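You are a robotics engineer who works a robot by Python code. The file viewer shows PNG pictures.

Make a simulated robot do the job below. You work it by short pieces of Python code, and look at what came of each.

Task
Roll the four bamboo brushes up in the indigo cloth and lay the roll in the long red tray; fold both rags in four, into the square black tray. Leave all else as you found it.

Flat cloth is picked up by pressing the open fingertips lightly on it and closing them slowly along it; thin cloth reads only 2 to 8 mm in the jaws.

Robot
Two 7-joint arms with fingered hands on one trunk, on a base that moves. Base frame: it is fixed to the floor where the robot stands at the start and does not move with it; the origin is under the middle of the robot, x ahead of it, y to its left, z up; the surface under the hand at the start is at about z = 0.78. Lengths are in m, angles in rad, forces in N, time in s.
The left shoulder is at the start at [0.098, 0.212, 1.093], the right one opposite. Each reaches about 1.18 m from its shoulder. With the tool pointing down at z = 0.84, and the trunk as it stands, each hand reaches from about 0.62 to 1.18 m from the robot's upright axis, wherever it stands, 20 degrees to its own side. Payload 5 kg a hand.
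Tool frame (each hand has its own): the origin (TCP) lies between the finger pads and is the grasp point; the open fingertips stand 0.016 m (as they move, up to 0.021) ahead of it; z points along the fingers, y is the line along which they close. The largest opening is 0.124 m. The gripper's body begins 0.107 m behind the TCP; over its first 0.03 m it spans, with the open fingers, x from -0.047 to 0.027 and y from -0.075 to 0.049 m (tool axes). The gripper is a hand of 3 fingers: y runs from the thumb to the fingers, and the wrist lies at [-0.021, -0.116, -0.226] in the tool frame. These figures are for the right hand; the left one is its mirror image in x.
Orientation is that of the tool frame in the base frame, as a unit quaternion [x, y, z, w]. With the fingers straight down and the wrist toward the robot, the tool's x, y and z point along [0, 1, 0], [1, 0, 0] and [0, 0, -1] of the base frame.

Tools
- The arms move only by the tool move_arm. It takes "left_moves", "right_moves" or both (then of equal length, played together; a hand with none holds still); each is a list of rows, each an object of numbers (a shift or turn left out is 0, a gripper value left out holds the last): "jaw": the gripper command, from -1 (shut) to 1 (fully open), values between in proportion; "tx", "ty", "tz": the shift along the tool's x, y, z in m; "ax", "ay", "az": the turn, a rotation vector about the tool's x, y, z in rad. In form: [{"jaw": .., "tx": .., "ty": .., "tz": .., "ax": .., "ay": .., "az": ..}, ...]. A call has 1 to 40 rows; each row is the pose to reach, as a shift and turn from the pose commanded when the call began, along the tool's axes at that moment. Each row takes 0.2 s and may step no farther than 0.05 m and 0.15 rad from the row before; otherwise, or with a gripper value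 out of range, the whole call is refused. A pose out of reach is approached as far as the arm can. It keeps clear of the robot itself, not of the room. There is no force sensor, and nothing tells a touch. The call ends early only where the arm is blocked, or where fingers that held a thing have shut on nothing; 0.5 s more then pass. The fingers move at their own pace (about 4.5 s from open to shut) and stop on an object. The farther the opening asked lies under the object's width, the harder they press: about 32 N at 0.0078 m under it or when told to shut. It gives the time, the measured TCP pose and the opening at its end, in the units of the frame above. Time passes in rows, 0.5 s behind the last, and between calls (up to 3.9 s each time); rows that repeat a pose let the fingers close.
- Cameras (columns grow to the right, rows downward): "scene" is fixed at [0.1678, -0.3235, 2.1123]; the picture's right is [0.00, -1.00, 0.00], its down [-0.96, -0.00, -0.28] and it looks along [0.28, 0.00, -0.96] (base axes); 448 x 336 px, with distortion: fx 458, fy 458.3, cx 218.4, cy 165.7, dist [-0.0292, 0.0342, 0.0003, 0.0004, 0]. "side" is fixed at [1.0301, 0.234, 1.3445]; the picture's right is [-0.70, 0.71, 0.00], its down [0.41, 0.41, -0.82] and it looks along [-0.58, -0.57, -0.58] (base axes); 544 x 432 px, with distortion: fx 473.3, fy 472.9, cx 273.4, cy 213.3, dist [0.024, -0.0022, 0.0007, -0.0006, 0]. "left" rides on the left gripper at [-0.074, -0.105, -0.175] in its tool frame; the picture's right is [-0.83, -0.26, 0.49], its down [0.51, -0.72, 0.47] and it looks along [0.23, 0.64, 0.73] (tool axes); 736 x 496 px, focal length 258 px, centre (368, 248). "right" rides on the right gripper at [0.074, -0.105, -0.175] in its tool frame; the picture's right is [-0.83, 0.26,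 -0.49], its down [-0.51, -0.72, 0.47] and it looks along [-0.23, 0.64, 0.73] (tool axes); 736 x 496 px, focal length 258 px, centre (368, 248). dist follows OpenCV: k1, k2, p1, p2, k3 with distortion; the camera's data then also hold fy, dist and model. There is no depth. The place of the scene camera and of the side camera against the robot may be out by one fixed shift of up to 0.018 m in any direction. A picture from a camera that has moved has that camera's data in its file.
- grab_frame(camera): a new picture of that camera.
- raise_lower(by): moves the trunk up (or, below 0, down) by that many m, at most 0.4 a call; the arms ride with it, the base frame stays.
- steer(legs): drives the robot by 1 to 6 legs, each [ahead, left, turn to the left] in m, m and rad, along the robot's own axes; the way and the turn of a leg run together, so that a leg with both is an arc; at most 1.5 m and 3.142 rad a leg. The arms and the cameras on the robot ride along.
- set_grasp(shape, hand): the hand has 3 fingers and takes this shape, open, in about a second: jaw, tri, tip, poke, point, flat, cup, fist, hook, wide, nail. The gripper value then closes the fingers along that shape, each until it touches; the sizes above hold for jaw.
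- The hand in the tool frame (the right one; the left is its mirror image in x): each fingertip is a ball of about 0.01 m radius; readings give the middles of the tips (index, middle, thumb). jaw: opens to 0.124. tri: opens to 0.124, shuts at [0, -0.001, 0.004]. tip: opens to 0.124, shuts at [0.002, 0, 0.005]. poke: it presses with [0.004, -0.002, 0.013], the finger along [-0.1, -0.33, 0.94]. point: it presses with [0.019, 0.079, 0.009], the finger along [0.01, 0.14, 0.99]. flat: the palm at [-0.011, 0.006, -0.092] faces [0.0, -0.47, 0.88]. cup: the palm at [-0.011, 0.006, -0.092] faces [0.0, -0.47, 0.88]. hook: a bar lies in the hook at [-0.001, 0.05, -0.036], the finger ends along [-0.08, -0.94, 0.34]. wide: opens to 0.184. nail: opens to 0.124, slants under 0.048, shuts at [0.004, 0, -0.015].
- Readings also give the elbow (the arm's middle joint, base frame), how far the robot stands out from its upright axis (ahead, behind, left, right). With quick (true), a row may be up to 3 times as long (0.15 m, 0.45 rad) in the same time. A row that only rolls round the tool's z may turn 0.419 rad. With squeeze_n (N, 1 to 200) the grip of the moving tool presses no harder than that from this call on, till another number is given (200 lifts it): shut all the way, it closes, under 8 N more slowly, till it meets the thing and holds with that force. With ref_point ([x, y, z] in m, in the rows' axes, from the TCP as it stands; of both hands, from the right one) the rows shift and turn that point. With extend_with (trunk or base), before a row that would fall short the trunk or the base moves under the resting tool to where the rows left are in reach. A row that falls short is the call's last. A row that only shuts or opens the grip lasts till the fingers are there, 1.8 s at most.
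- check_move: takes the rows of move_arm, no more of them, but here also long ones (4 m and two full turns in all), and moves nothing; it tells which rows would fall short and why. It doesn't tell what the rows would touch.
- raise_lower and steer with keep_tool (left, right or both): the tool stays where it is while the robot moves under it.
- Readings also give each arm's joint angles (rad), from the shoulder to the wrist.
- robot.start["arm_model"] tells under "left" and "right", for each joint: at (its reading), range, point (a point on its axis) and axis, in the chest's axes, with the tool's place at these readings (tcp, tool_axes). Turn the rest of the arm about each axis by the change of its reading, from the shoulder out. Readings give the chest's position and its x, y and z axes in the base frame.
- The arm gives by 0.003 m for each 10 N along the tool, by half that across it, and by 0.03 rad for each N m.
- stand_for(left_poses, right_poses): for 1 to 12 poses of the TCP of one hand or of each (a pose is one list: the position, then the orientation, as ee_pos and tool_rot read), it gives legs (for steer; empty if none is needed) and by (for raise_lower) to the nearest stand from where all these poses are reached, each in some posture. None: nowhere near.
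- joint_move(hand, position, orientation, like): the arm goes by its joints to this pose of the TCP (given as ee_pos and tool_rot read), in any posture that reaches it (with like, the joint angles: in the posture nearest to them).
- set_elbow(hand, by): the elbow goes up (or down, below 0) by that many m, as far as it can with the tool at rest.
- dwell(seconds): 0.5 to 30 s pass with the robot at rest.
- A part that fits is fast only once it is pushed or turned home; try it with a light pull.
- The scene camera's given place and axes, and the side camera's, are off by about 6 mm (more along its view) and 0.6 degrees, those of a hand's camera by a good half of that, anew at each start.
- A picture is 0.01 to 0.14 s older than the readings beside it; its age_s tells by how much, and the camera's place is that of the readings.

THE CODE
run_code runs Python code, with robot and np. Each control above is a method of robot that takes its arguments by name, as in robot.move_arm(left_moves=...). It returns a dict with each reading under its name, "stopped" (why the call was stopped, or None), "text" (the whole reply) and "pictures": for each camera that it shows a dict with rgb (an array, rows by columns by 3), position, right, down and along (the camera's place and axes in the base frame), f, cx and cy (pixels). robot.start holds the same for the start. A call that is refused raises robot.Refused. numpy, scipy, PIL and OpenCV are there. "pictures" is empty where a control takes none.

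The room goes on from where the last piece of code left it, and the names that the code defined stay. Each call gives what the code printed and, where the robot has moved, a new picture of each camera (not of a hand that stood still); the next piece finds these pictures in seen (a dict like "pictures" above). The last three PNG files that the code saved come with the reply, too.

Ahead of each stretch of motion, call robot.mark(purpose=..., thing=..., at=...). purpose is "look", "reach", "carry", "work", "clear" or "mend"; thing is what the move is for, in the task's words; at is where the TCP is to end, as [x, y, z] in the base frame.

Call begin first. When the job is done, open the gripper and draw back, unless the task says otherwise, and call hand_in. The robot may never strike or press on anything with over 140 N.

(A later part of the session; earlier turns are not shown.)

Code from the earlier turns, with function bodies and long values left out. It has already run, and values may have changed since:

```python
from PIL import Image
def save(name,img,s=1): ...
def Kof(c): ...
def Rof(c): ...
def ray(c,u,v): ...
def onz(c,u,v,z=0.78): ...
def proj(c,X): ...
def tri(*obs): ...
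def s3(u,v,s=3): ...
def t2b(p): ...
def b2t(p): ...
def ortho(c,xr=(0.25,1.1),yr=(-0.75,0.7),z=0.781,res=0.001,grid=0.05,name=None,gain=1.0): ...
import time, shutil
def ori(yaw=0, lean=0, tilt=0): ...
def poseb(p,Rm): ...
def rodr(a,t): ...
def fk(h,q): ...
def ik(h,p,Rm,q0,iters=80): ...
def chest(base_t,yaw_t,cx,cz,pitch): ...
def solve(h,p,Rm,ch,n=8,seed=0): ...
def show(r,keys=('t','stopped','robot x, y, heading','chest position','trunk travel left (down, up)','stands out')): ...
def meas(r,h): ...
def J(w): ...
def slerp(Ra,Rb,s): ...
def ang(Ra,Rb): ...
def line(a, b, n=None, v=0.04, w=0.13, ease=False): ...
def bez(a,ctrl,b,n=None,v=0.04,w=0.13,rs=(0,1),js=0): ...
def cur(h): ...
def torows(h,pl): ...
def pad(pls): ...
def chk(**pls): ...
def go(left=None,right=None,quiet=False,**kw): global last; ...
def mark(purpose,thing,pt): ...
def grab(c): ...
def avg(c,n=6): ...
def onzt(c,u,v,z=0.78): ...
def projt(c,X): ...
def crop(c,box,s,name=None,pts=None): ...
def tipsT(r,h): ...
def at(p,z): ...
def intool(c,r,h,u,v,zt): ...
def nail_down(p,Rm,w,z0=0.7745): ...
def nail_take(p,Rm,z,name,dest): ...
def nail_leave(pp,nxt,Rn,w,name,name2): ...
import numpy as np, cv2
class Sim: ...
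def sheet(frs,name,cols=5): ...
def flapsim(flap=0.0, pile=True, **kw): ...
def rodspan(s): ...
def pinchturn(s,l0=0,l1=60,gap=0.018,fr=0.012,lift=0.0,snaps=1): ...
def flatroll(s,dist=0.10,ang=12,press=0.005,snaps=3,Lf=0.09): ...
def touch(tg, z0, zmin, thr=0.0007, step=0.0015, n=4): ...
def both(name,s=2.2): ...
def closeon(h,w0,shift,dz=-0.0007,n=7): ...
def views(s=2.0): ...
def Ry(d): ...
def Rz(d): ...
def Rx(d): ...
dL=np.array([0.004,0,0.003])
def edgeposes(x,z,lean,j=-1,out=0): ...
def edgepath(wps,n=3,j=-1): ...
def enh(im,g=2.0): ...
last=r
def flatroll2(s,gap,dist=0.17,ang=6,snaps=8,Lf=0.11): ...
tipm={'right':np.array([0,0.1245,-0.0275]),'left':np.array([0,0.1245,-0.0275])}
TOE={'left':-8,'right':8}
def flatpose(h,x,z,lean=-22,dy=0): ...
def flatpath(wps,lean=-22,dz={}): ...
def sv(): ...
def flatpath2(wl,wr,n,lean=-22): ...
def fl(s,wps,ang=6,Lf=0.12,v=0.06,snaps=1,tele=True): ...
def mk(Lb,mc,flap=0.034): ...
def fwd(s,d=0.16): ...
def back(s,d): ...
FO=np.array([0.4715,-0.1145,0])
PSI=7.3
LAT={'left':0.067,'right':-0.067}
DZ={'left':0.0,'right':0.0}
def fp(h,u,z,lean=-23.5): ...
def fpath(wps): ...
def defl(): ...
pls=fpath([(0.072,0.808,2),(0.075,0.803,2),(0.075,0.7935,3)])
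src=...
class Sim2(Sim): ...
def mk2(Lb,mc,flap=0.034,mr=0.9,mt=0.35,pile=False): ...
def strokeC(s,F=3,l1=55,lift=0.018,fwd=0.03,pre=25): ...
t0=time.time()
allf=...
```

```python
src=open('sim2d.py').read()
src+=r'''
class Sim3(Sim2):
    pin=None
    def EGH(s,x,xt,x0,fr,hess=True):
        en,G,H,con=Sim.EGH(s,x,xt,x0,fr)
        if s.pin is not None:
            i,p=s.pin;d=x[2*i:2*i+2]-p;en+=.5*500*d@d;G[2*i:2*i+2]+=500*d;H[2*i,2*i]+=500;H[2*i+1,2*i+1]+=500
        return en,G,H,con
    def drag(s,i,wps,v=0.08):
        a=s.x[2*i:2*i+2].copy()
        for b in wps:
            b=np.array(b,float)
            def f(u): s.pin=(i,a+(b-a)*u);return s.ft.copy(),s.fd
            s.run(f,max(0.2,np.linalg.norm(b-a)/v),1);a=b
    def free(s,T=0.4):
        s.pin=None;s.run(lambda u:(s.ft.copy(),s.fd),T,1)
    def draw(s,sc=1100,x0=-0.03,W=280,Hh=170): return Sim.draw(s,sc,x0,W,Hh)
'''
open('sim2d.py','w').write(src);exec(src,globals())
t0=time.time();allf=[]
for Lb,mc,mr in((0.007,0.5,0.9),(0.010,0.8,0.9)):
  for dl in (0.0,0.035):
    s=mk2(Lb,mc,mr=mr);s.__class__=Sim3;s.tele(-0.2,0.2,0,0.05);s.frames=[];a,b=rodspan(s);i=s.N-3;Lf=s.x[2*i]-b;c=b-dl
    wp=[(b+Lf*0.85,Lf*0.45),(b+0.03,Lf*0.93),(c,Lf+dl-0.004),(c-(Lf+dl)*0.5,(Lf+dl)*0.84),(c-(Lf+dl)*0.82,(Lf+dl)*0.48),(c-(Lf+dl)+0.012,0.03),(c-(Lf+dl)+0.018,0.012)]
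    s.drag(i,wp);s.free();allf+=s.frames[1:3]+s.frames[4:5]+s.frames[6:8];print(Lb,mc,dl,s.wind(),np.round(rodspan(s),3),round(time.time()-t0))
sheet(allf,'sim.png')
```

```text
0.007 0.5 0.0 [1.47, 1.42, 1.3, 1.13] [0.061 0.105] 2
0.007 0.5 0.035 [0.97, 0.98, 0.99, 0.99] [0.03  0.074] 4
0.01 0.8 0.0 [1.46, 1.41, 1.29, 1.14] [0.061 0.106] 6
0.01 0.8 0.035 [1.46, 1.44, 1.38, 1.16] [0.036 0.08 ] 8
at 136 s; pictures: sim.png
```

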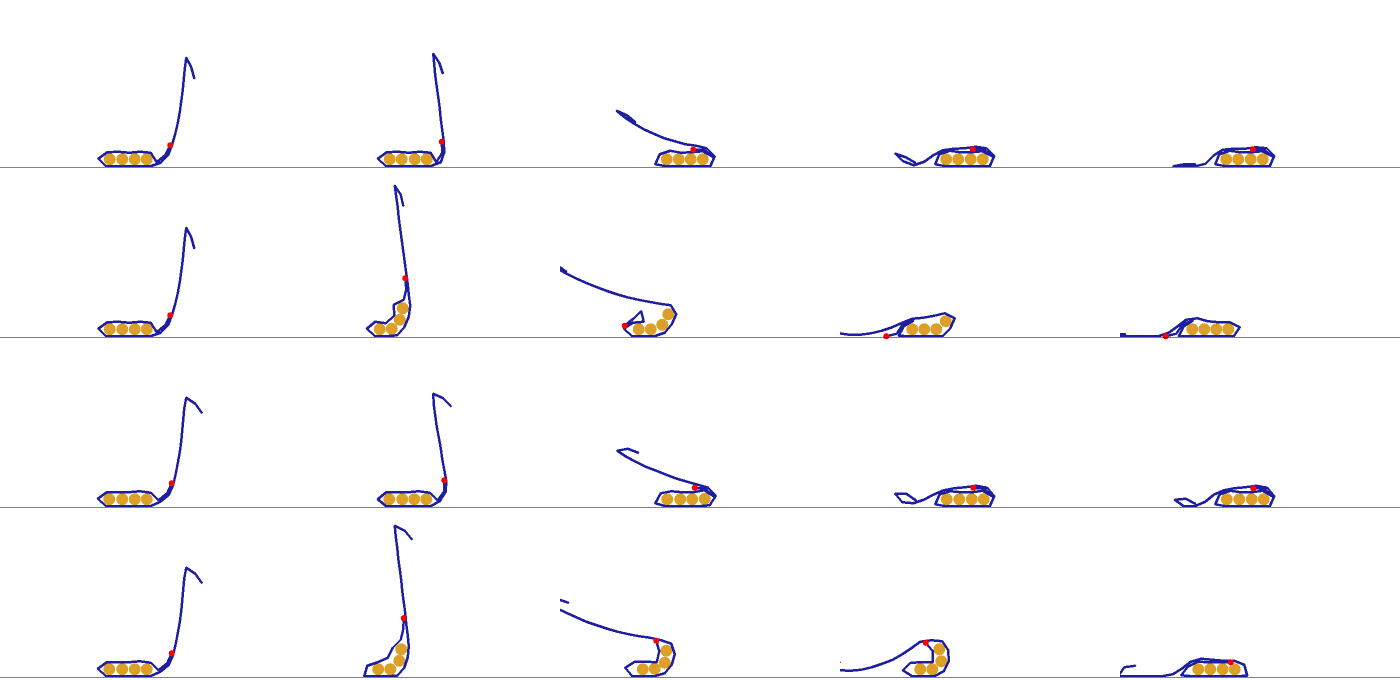

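```python
FO=np.array([0.4555,-0.115,0]);PSI=5.0
TIL={'left':6,'right':-6};LATJ={'left':0.083,'right':-0.087}
def jp(h,u,z,lean,w,lat=None,tilt=None,yaw=0):
    Rm=Rz(PSI)@ori(yaw,lean,TIL[h] if tilt is None else tilt)
    p=FO+Rz(PSI)@np.array([u,LATJ[h] if lat is None else lat,z])+(dL if h=='left' else 0)
    return (p,Rm,J(w))
mark('reach','flap of the indigo cloth',jp('right',0.06,0.85,14,0.124)[0])
pls={}
for h in LATJ:
    a=cur(h);b=jp(h,0.06,0.855,14,0.124)
    pls[h]=bez(a,[a[0]+[0,0,0.07]],b,n=10,rs=(0.12,1))
chk(**pls)
go(**pls)
r=robot.set_grasp(shape='jaw',hand='right');r=robot.set_grasp(shape='jaw',hand='left');last=r
R=avg('right',4);L=avg('left',4)
kw=dict(xr=(0.42,0.65),yr=(-0.3,0.08),z=0.784,res=0.0004,grid=0.02,gain=1.6)
Image.fromarray(np.vstack([ortho(L,**kw),ortho(R,**kw)])).save('o1.png');crop(avg('side',3),(190,130,400,285),5.5,'b.png');
```

```text
CHECK every row is in reach
left fingertips at the last pose, as now bent (base frame): [[0.573, -0.282, 0.861], [0.59, -0.256, 0.848], [0.523, -0.299, 0.902]]
right fingertips at the last pose, as now bent (base frame): [[0.521, -0.418, 0.856], [0.52, -0.449, 0.844], [0.493, -0.374, 0.899]]
t 139.3 left at [ 0.5129 -0.0268  0.8575] err mm [ 0.8  0.3 -0.5] rot [0.    0.003 0.002] w 0.0 tips [[-0.0154, 0.1191, -0.0295], [0.0149, 0.1312, -0.0241], [-0.0509, 0.0692, -0.0572]]
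t 139.3 right at [ 0.5235 -0.1967  0.8546] err mm [ 0.6 -0.3 -0.4] rot [-0.003  0.004  0.001] w 0.0 tips [[0.0159, 0.1191, -0.0303], [-0.0151, 0.1306, -0.0245], [0.0506, 0.0686, -0.0578]]
at 144 s; pictures: scene, right, left, side, o1.png, b.png
```

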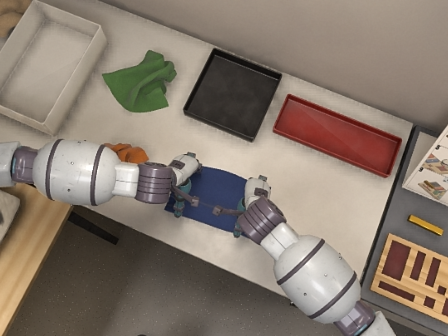

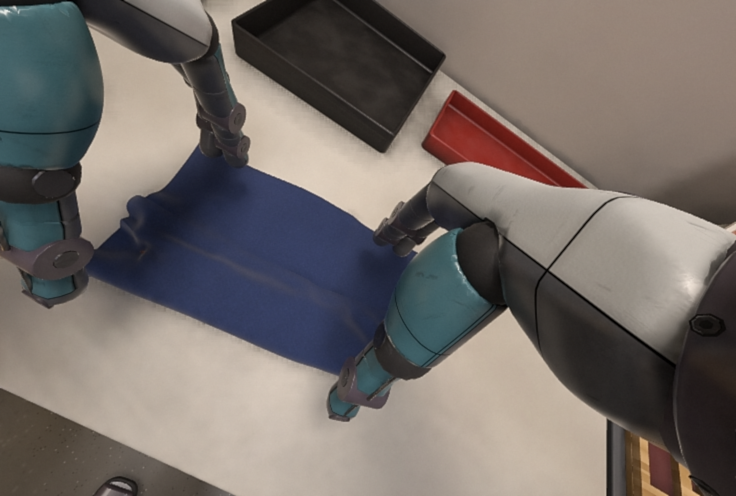

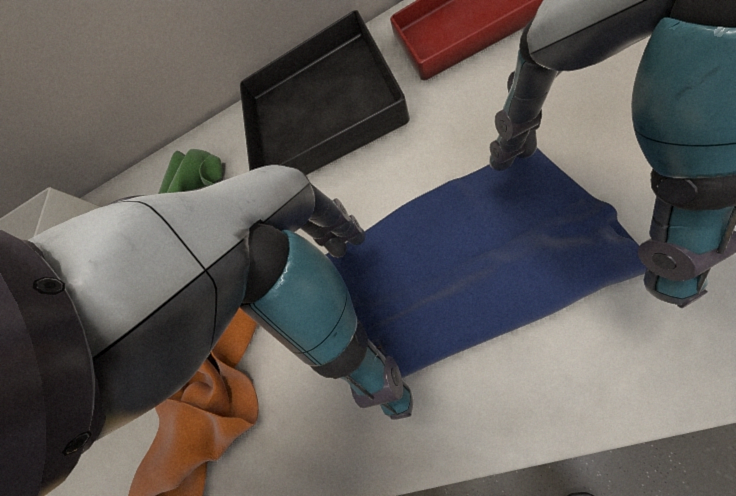

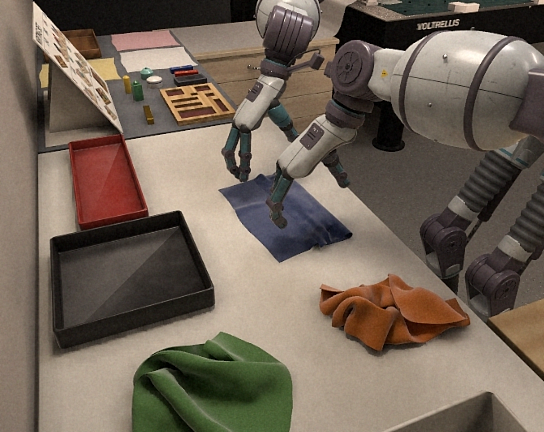

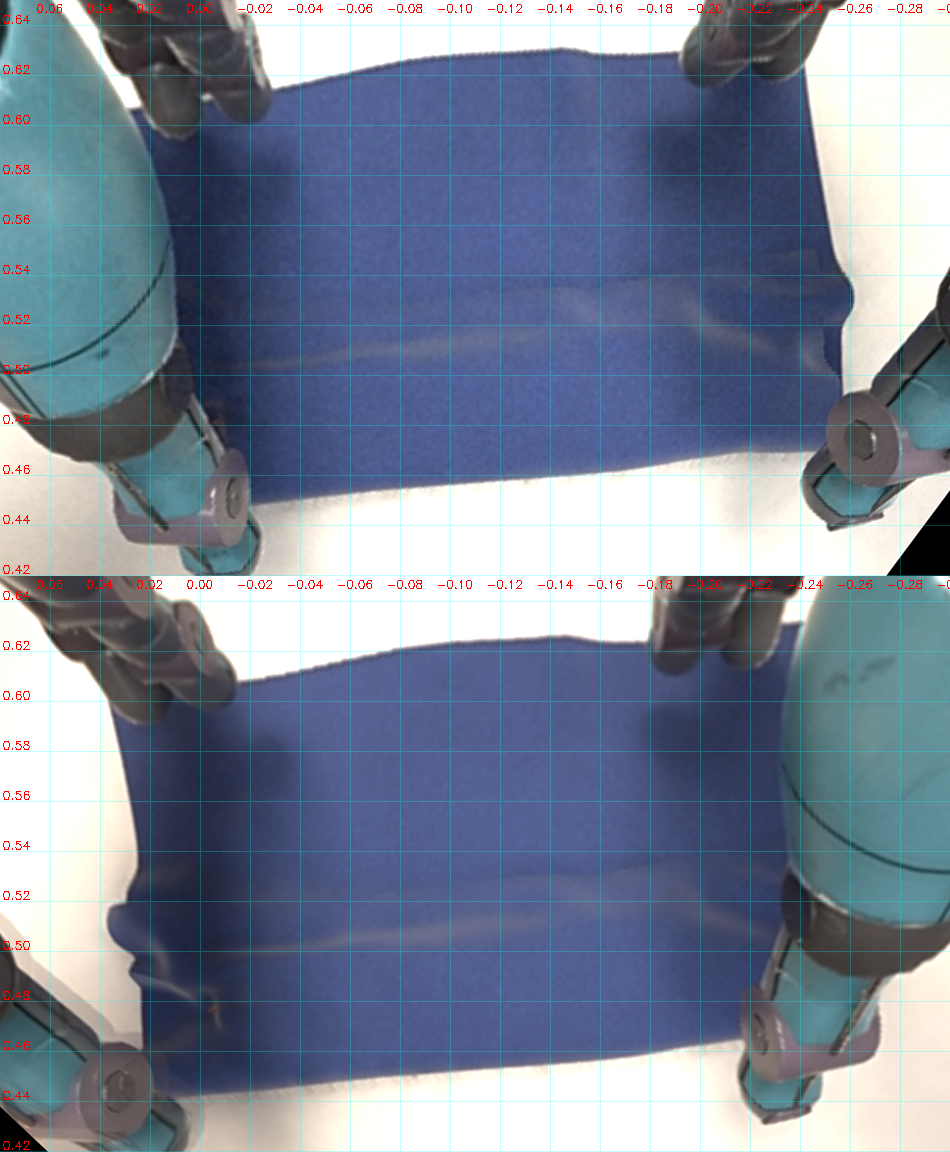

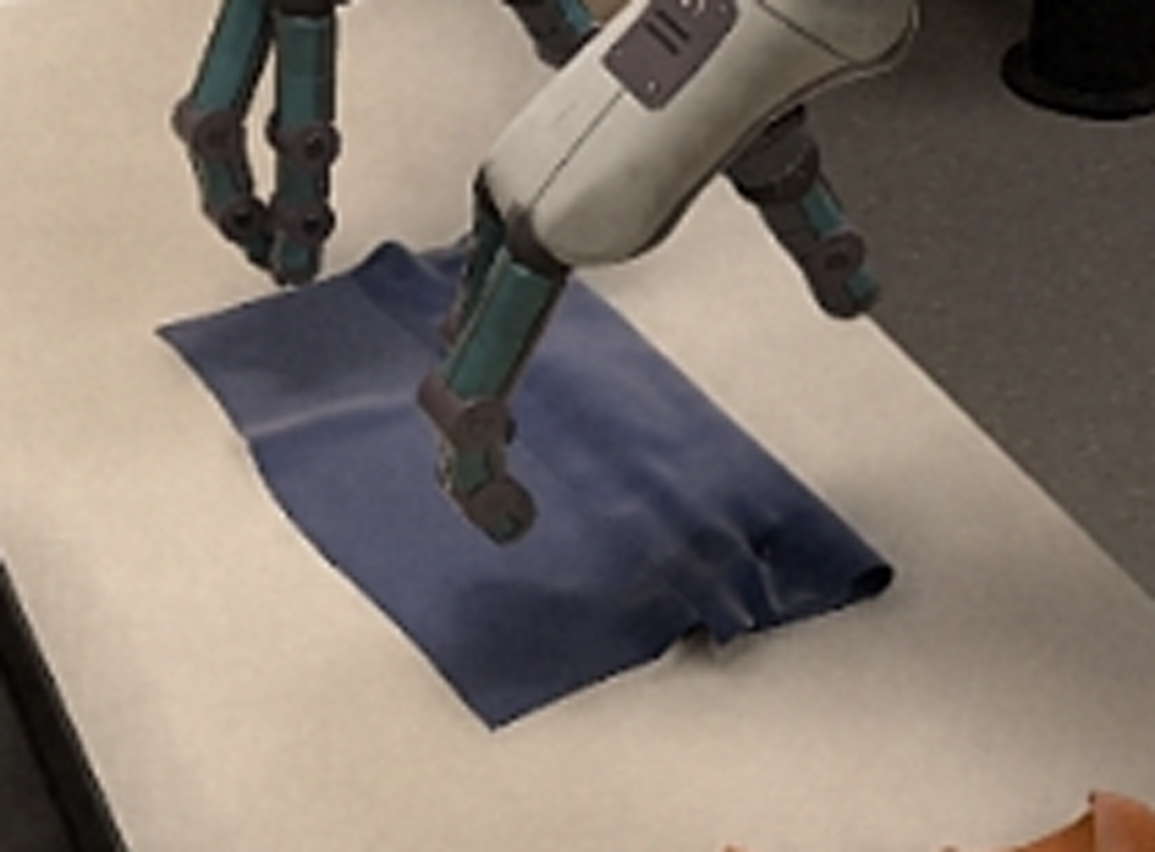

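```python
R=avg('right',10);L=avg('left',10)
def enh2(im,lo=15,hi=135): return np.clip((im.astype(float)-lo)*255/(hi-lo),0,255).astype(np.uint8)
Image.fromarray(enh2(crop(R,(70,150,420,400),4))).save('a.png');Image.fromarray(enh2(crop(L,(320,140,670,390),4),10,110)).save('b.png')
```

```text
at 150 s; pictures: a.png, b.png
```

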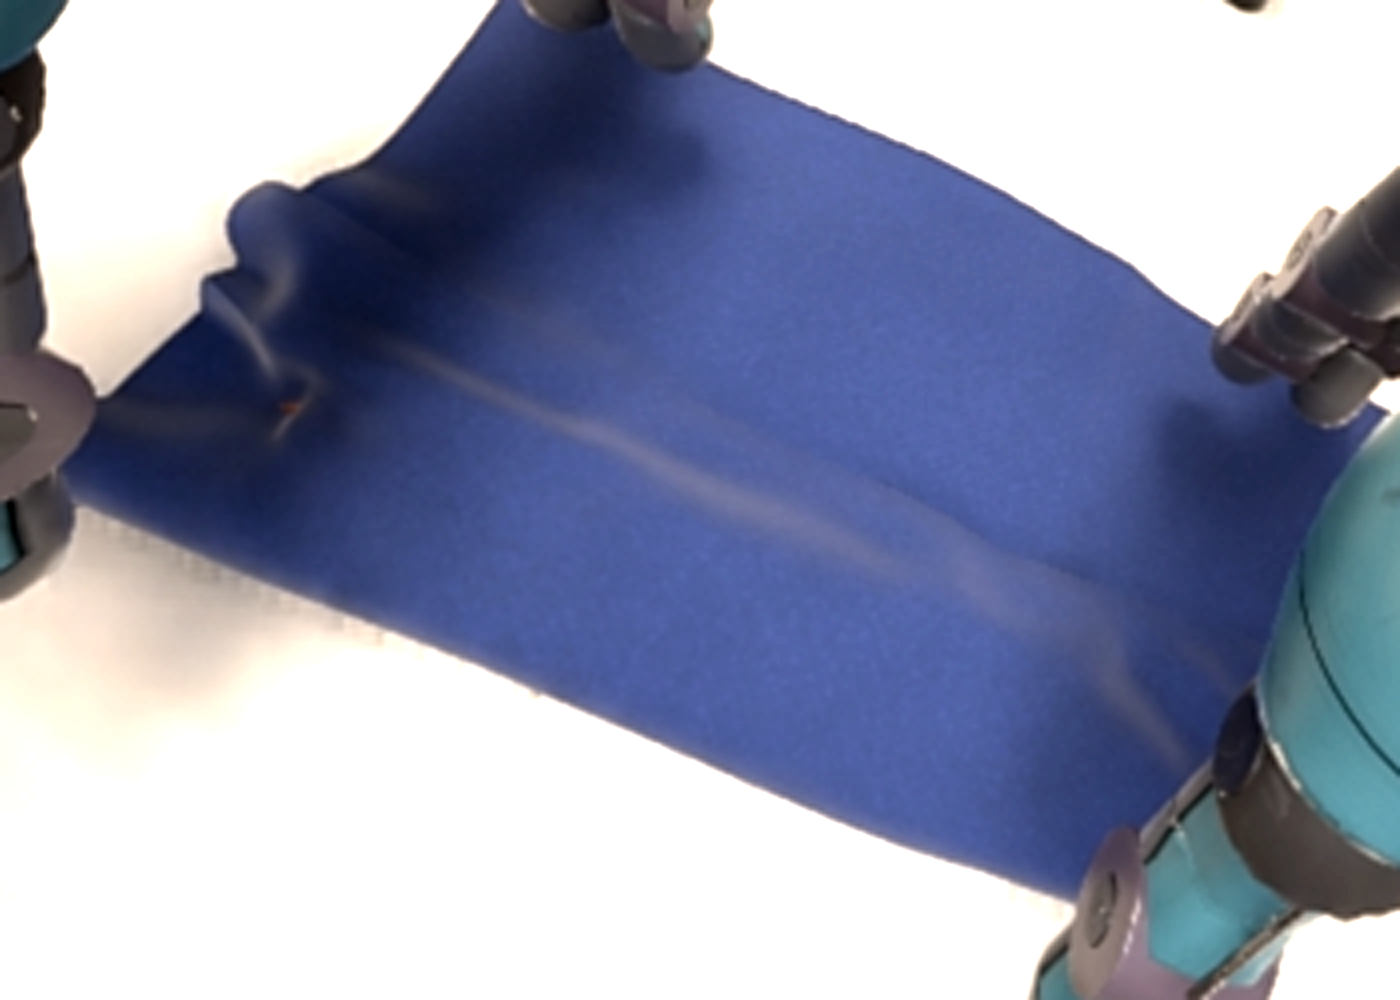

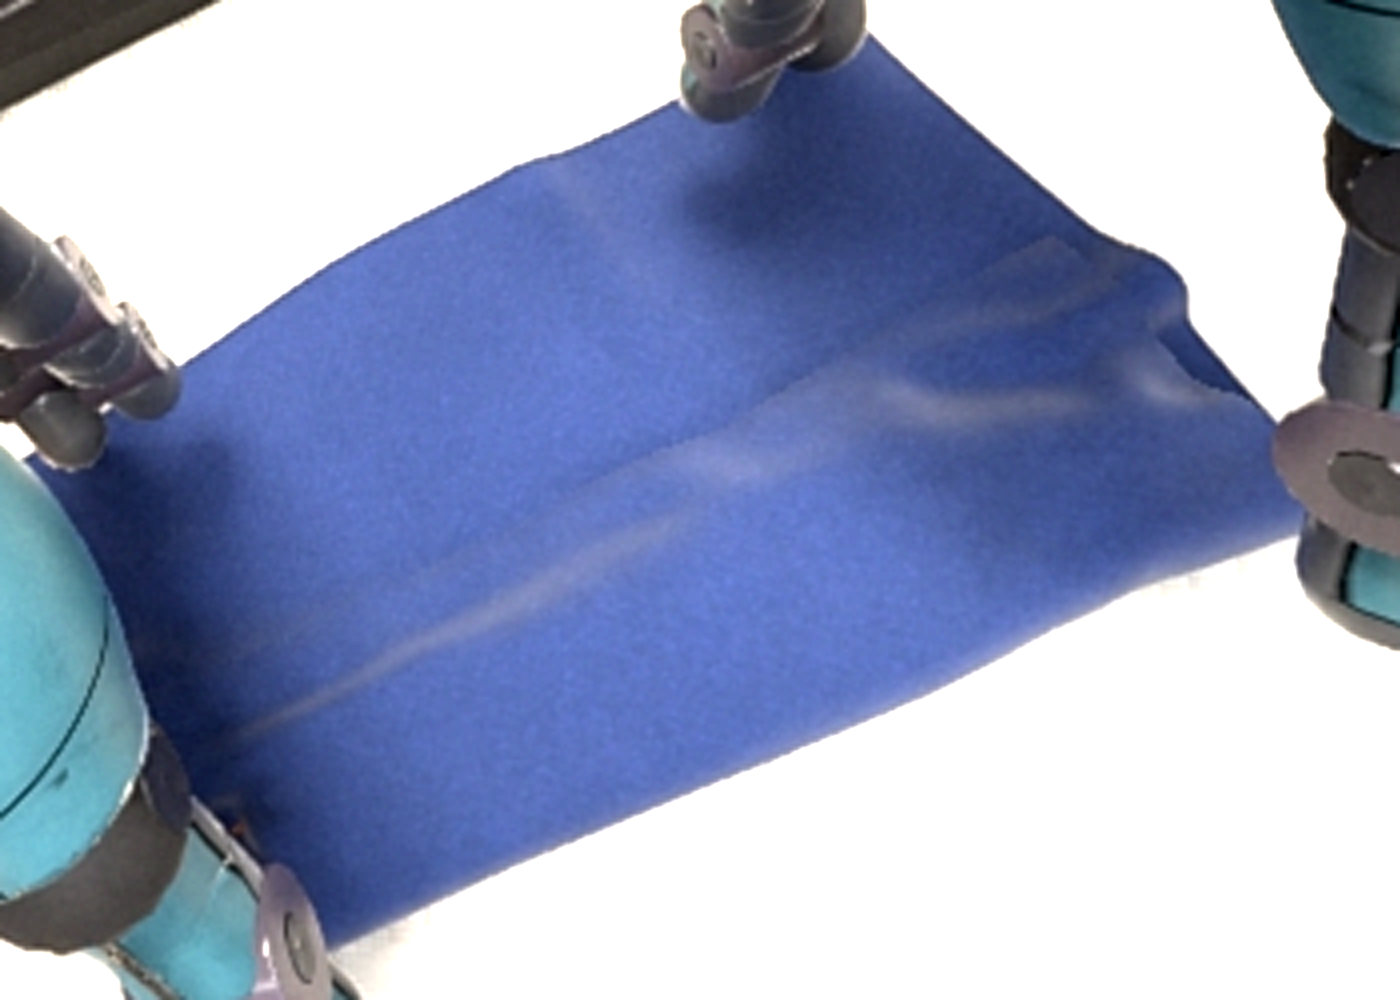

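```python
def two(h,ut,zt,uf,zf,lat=None,tilt=None):
    # thumb ball at (ut,zt), finger balls at (uf,zf)
    d=np.hypot(uf-ut,zt-zf);lean=np.degrees(np.arctan2(zt-zf-0.0013,uf-ut))
    p,Rm,j=jp(h,(ut+uf)/2,(zt+zf)/2,lean,d-0.0205,lat,tilt)
    return (p-Rm@np.array([0,-0.0005,0.0043]),Rm,j)
LATJ={'left':0.072,'right':-0.085};TIL={'left':8,'right':-8}
mark('reach','flap of the indigo cloth',two('right',0.045,0.8022,0.094,0.792)[0])
pls={h:line(cur(h),two(h,0.045,0.8022+0.008,0.094,0.7925+0.008),n=17,ease=True) for h in LATJ}
chk(**pls)
go(**pls);print(tipsT(last,'left'),tipsT(last,'right'))
both('a.png');crop(avg('side',3),(190,130,400,285),5.5,'b.png');
```

```text
CHECK every row is in reach
left fingertips at the last pose, as now bent (base frame): [[0.529, -0.274, 0.797], [0.535, -0.252, 0.793], [0.397, -0.221, 0.823]]
right fingertips at the last pose, as now bent (base frame): [[0.478, -0.405, 0.794], [0.473, -0.428, 0.79], [0.344, -0.369, 0.819]]
t 155.4 left at [ 0.5234 -0.0362  0.8124] err mm [-0.2  0.4 -0.1] rot [-0.001  0.003  0.002] w 0.0276 tips [[-0.0078, 0.0239, 0.0056], [0.0165, 0.0253, 0.0045], [-0.0001, -0.0248, 0.0043]]
t 155.4 right at [ 0.534  -0.1945  0.809 ] err mm [ 0.6 -0.4 -0.5] rot [-0.003  0.004 -0.001] w 0.0283 tips [[0.008, 0.0243, 0.0056], [-0.0159, 0.024, 0.0047], [0.0001, -0.0263, 0.0044]]
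[[ 0.5469 -0.0426  0.8039]
 [ 0.5457 -0.0184  0.8014]
 [ 0.4984 -0.0391  0.8125]] [[ 0.5563 -0.1839  0.8004]
 [ 0.5577 -0.2077  0.7981]
 [ 0.5074 -0.1961  0.8093]]
at 155 s; pictures: scene, right, left, side, a.png, b.png
```

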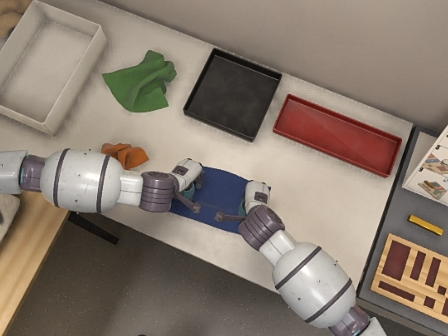

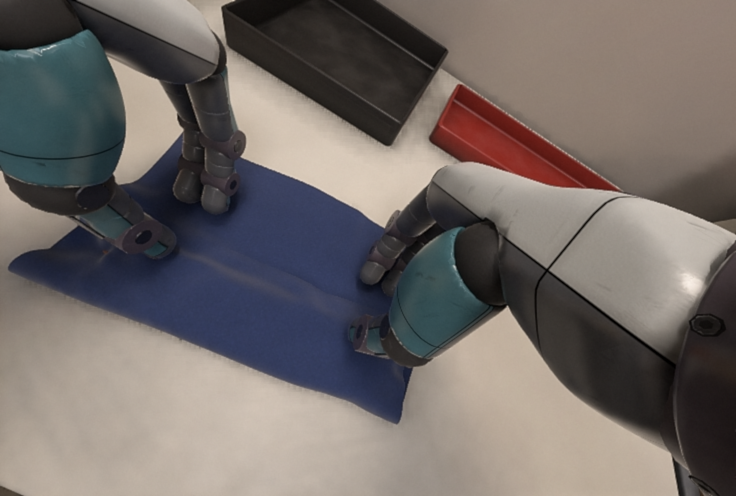

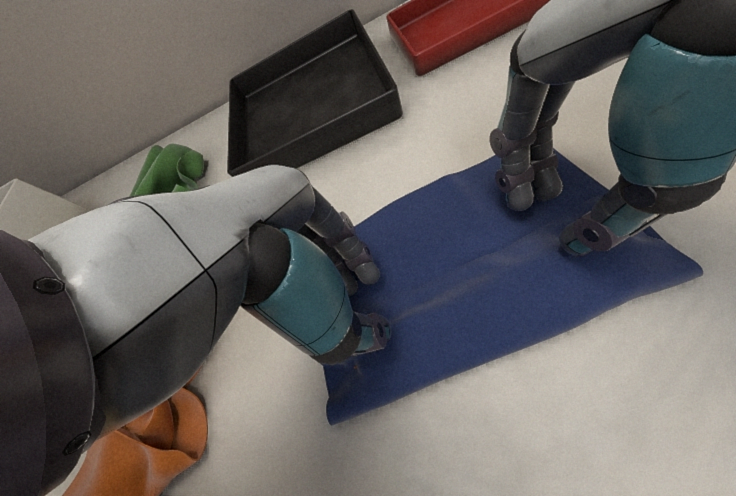

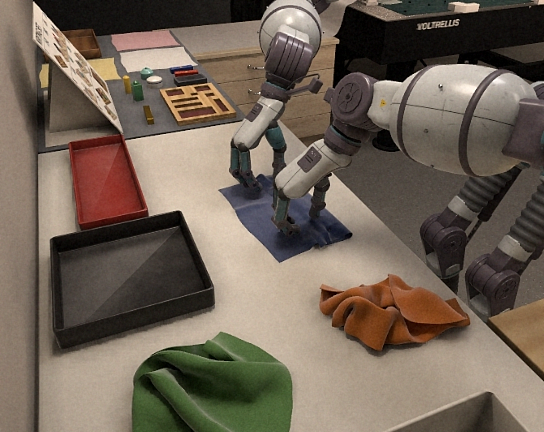

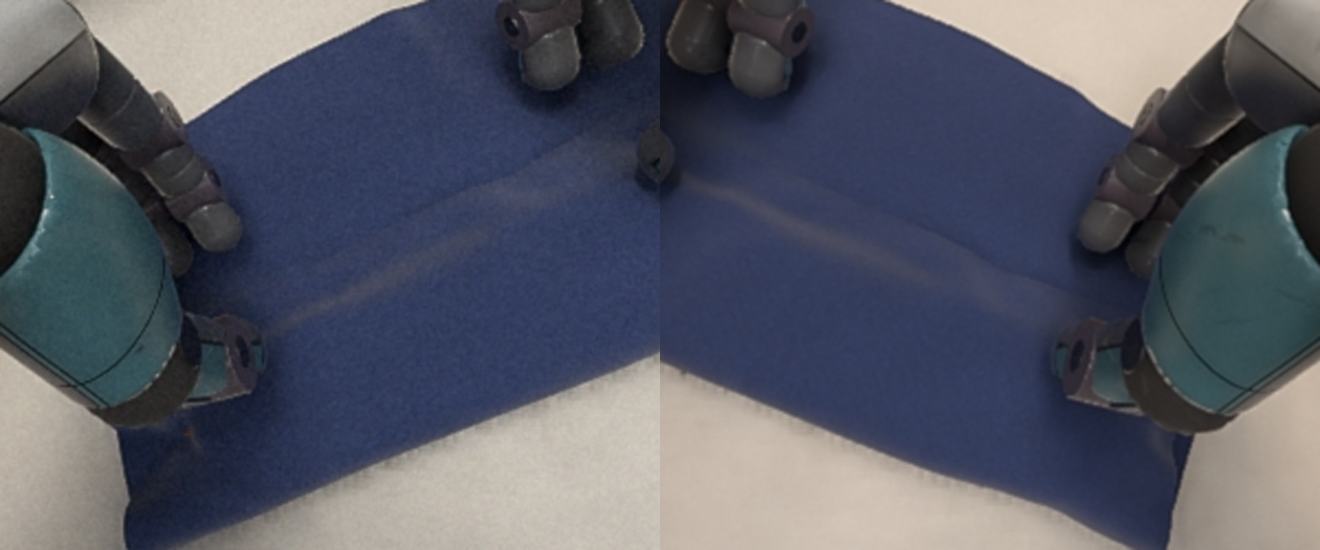

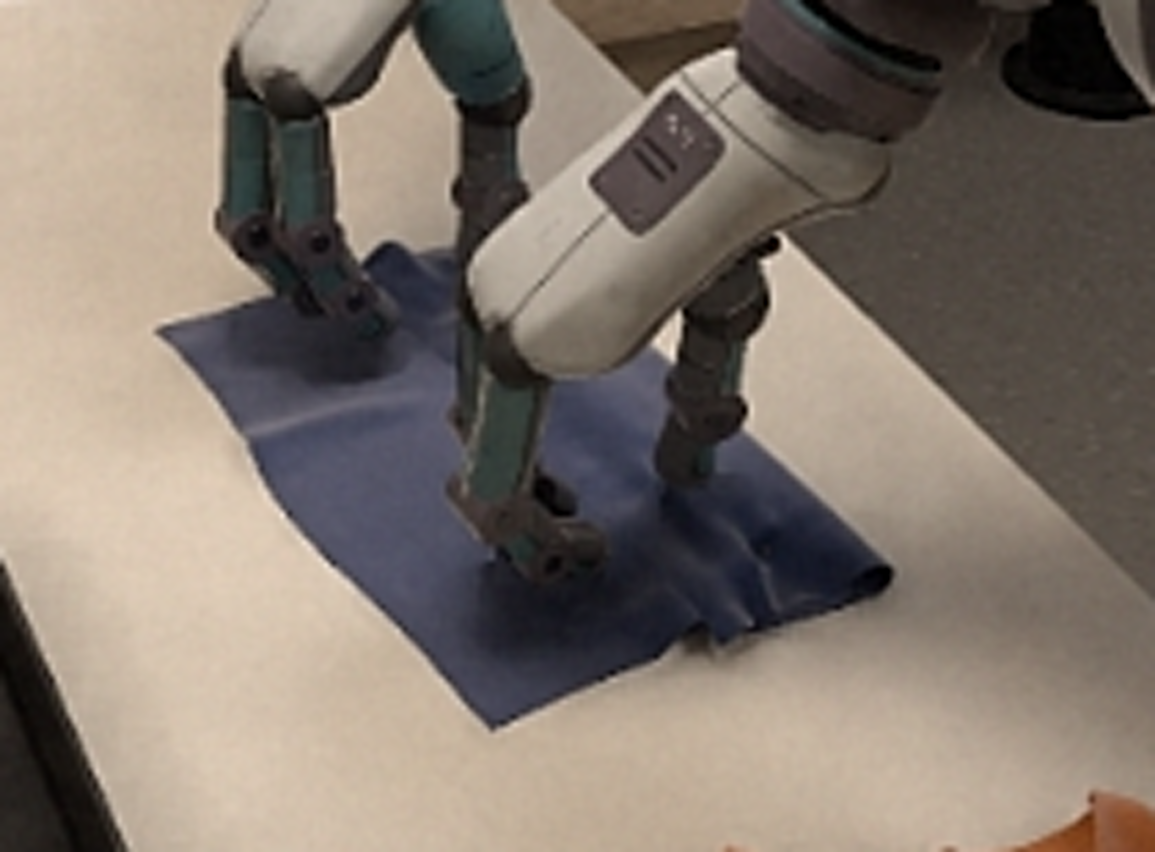

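```python
mark('work','shorten the flap over the brushes',two('right',0.02,0.8022,0.094,0.792)[0])
pls={h:line(cur(h),two(h,0.045,0.8025,0.094,0.7922),n=3) for h in LATJ}
go(**pls)
pls={h:[two(h,0.045-0.004*i,0.8022,0.094,0.7922) for i in range(1,7)] for h in LATJ}
go(**pls);print(tipsT(last,'left'),tipsT(last,'right'))
def look2():
    R=avg('right',3);L=avg('left',3)
    kw=dict(xr=(0.40,0.65),yr=(-0.3,0.08),z=0.784,res=0.0004,grid=0.02,gain=1.8)
    Image.fromarray(np.vstack([ortho(L,**kw),ortho(R,**kw)])).save('o1.png');crop(avg('side',3),(190,130,400,285),5.5,'b.png')
look2()
```

```text
t 156.4 left at [ 0.5244 -0.0364  0.8051] err mm [0.7 0.1 0.7] rot [-0.004  0.     0.002] w 0.0277 tips [[-0.0078, 0.0239, 0.0056], [0.0165, 0.0253, 0.0045], [0.0003, -0.0262, 0.0039]]
t 156.4 right at [ 0.5339 -0.1944  0.8016] err mm [ 0.5 -0.3  0.2] rot [-0.004  0.    -0.   ] w 0.0283 tips [[0.008, 0.0243, 0.0056], [-0.0159, 0.024, 0.0047], [0.0001, -0.0263, 0.0044]]
t 158.6 left at [ 0.5128 -0.0374  0.8049] err mm [1.4 0.2 0.5] rot [ 0.    -0.003  0.003] w 0.0541 tips [[-0.008, 0.0352, 0.0043], [0.0166, 0.037, 0.0055], [-0.0011, -0.0371, 0.0045]]
t 158.6 right at [ 0.5212 -0.1956  0.8014] err mm [ 0.  -0.5  0. ] rot [ 0.002  0.004 -0.001] w 0.0521 tips [[0.0079, 0.0355, 0.005], [-0.0165, 0.036, 0.0052], [0.0, -0.0374, 0.0038]]
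[[ 0.5481 -0.0428  0.7977]
 [ 0.5471 -0.0186  0.7929]
 [ 0.4758 -0.0425  0.8049]] [[ 0.5551 -0.1841  0.7933]
 [ 0.5573 -0.2082  0.7896]
 [ 0.4838 -0.1984  0.8022]]
at 159 s; pictures: scene, right, left, side, o1.png, b.png
```

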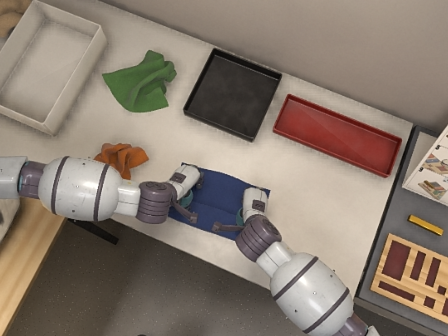

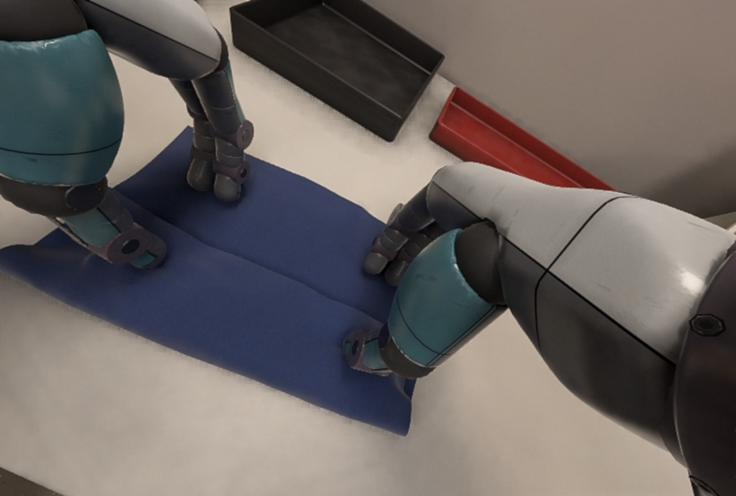

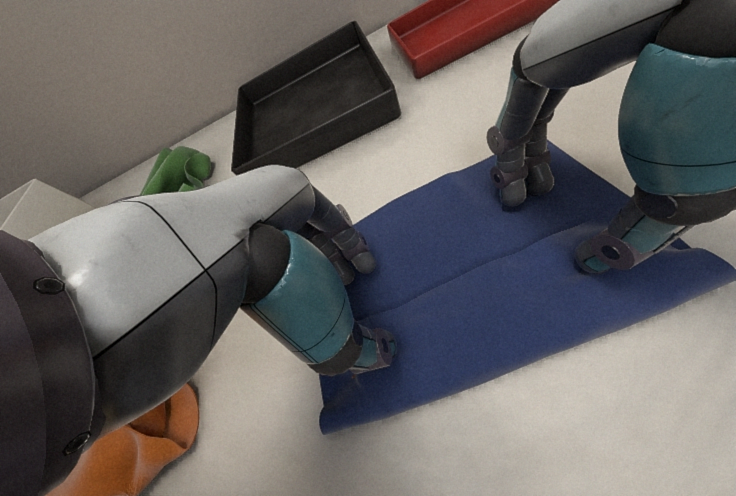

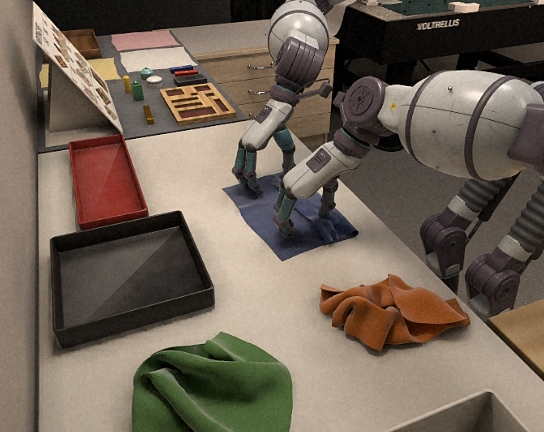

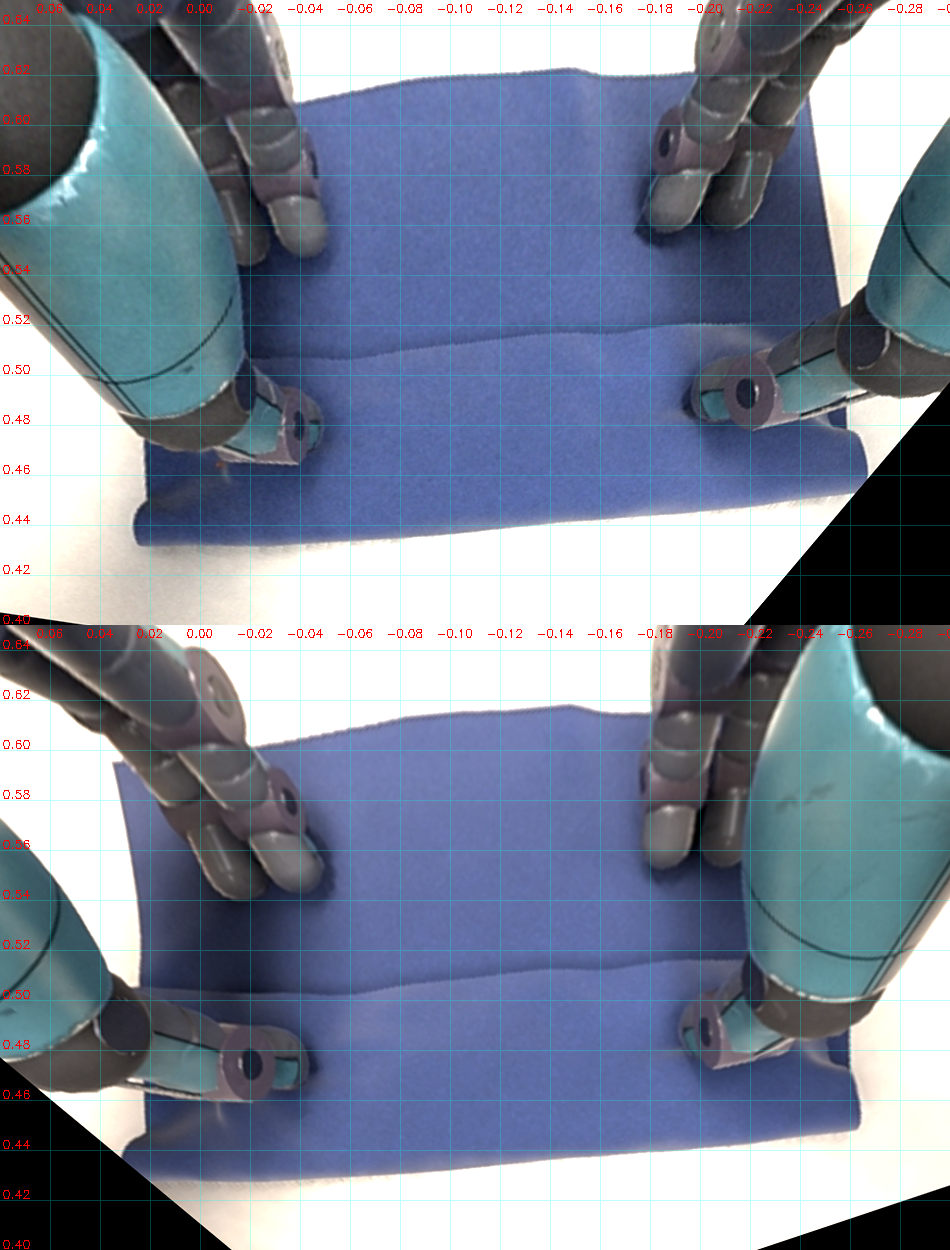

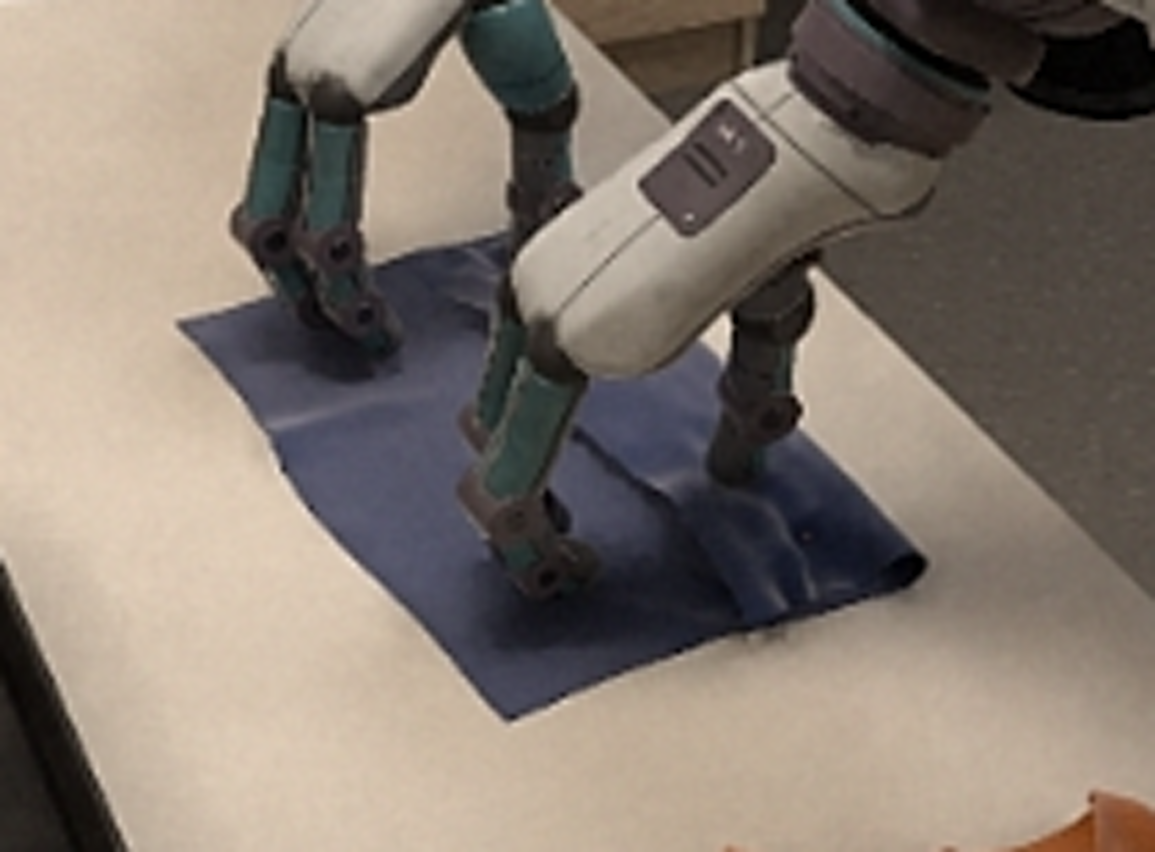

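```python
pls={h:[two(h,0.021,0.8020,0.094,0.7905)]+[two(h,0.021-0.004*i,0.8018,0.094,0.7905) for i in range(1,6)] for h in LATJ}
go(**pls);print(tipsT(last,'left'),tipsT(last,'right'))
look2()
```

```text
t 160.6 left at [ 0.5006 -0.0392  0.8053] err mm [-0.8 -0.7  2. ] rot [ 0.002 -0.007  0.005] w 0.0754 tips [[-0.008, 0.0458, 0.0048], [0.0155, 0.0475, 0.0036], [0.0001, -0.0499, 0.0035]]
t 160.6 right at [ 0.5107 -0.1967  0.8019] err mm [-0.6 -0.6  1.6] rot [-0.002 -0.001 -0.   ] w 0.0759 tips [[0.0074, 0.047, 0.0049], [-0.0153, 0.0486, 0.0045], [0.0001, -0.0498, 0.0025]]
[[ 0.5464 -0.0435  0.7971]
 [ 0.5457 -0.0201  0.7949]
 [ 0.4509 -0.0442  0.8068]] [[ 0.5561 -0.1847  0.7931]
 [ 0.5594 -0.207   0.7902]
 [ 0.461  -0.2005  0.8047]]
at 162 s; pictures: scene, right, left, side, o1.png, b.png
```

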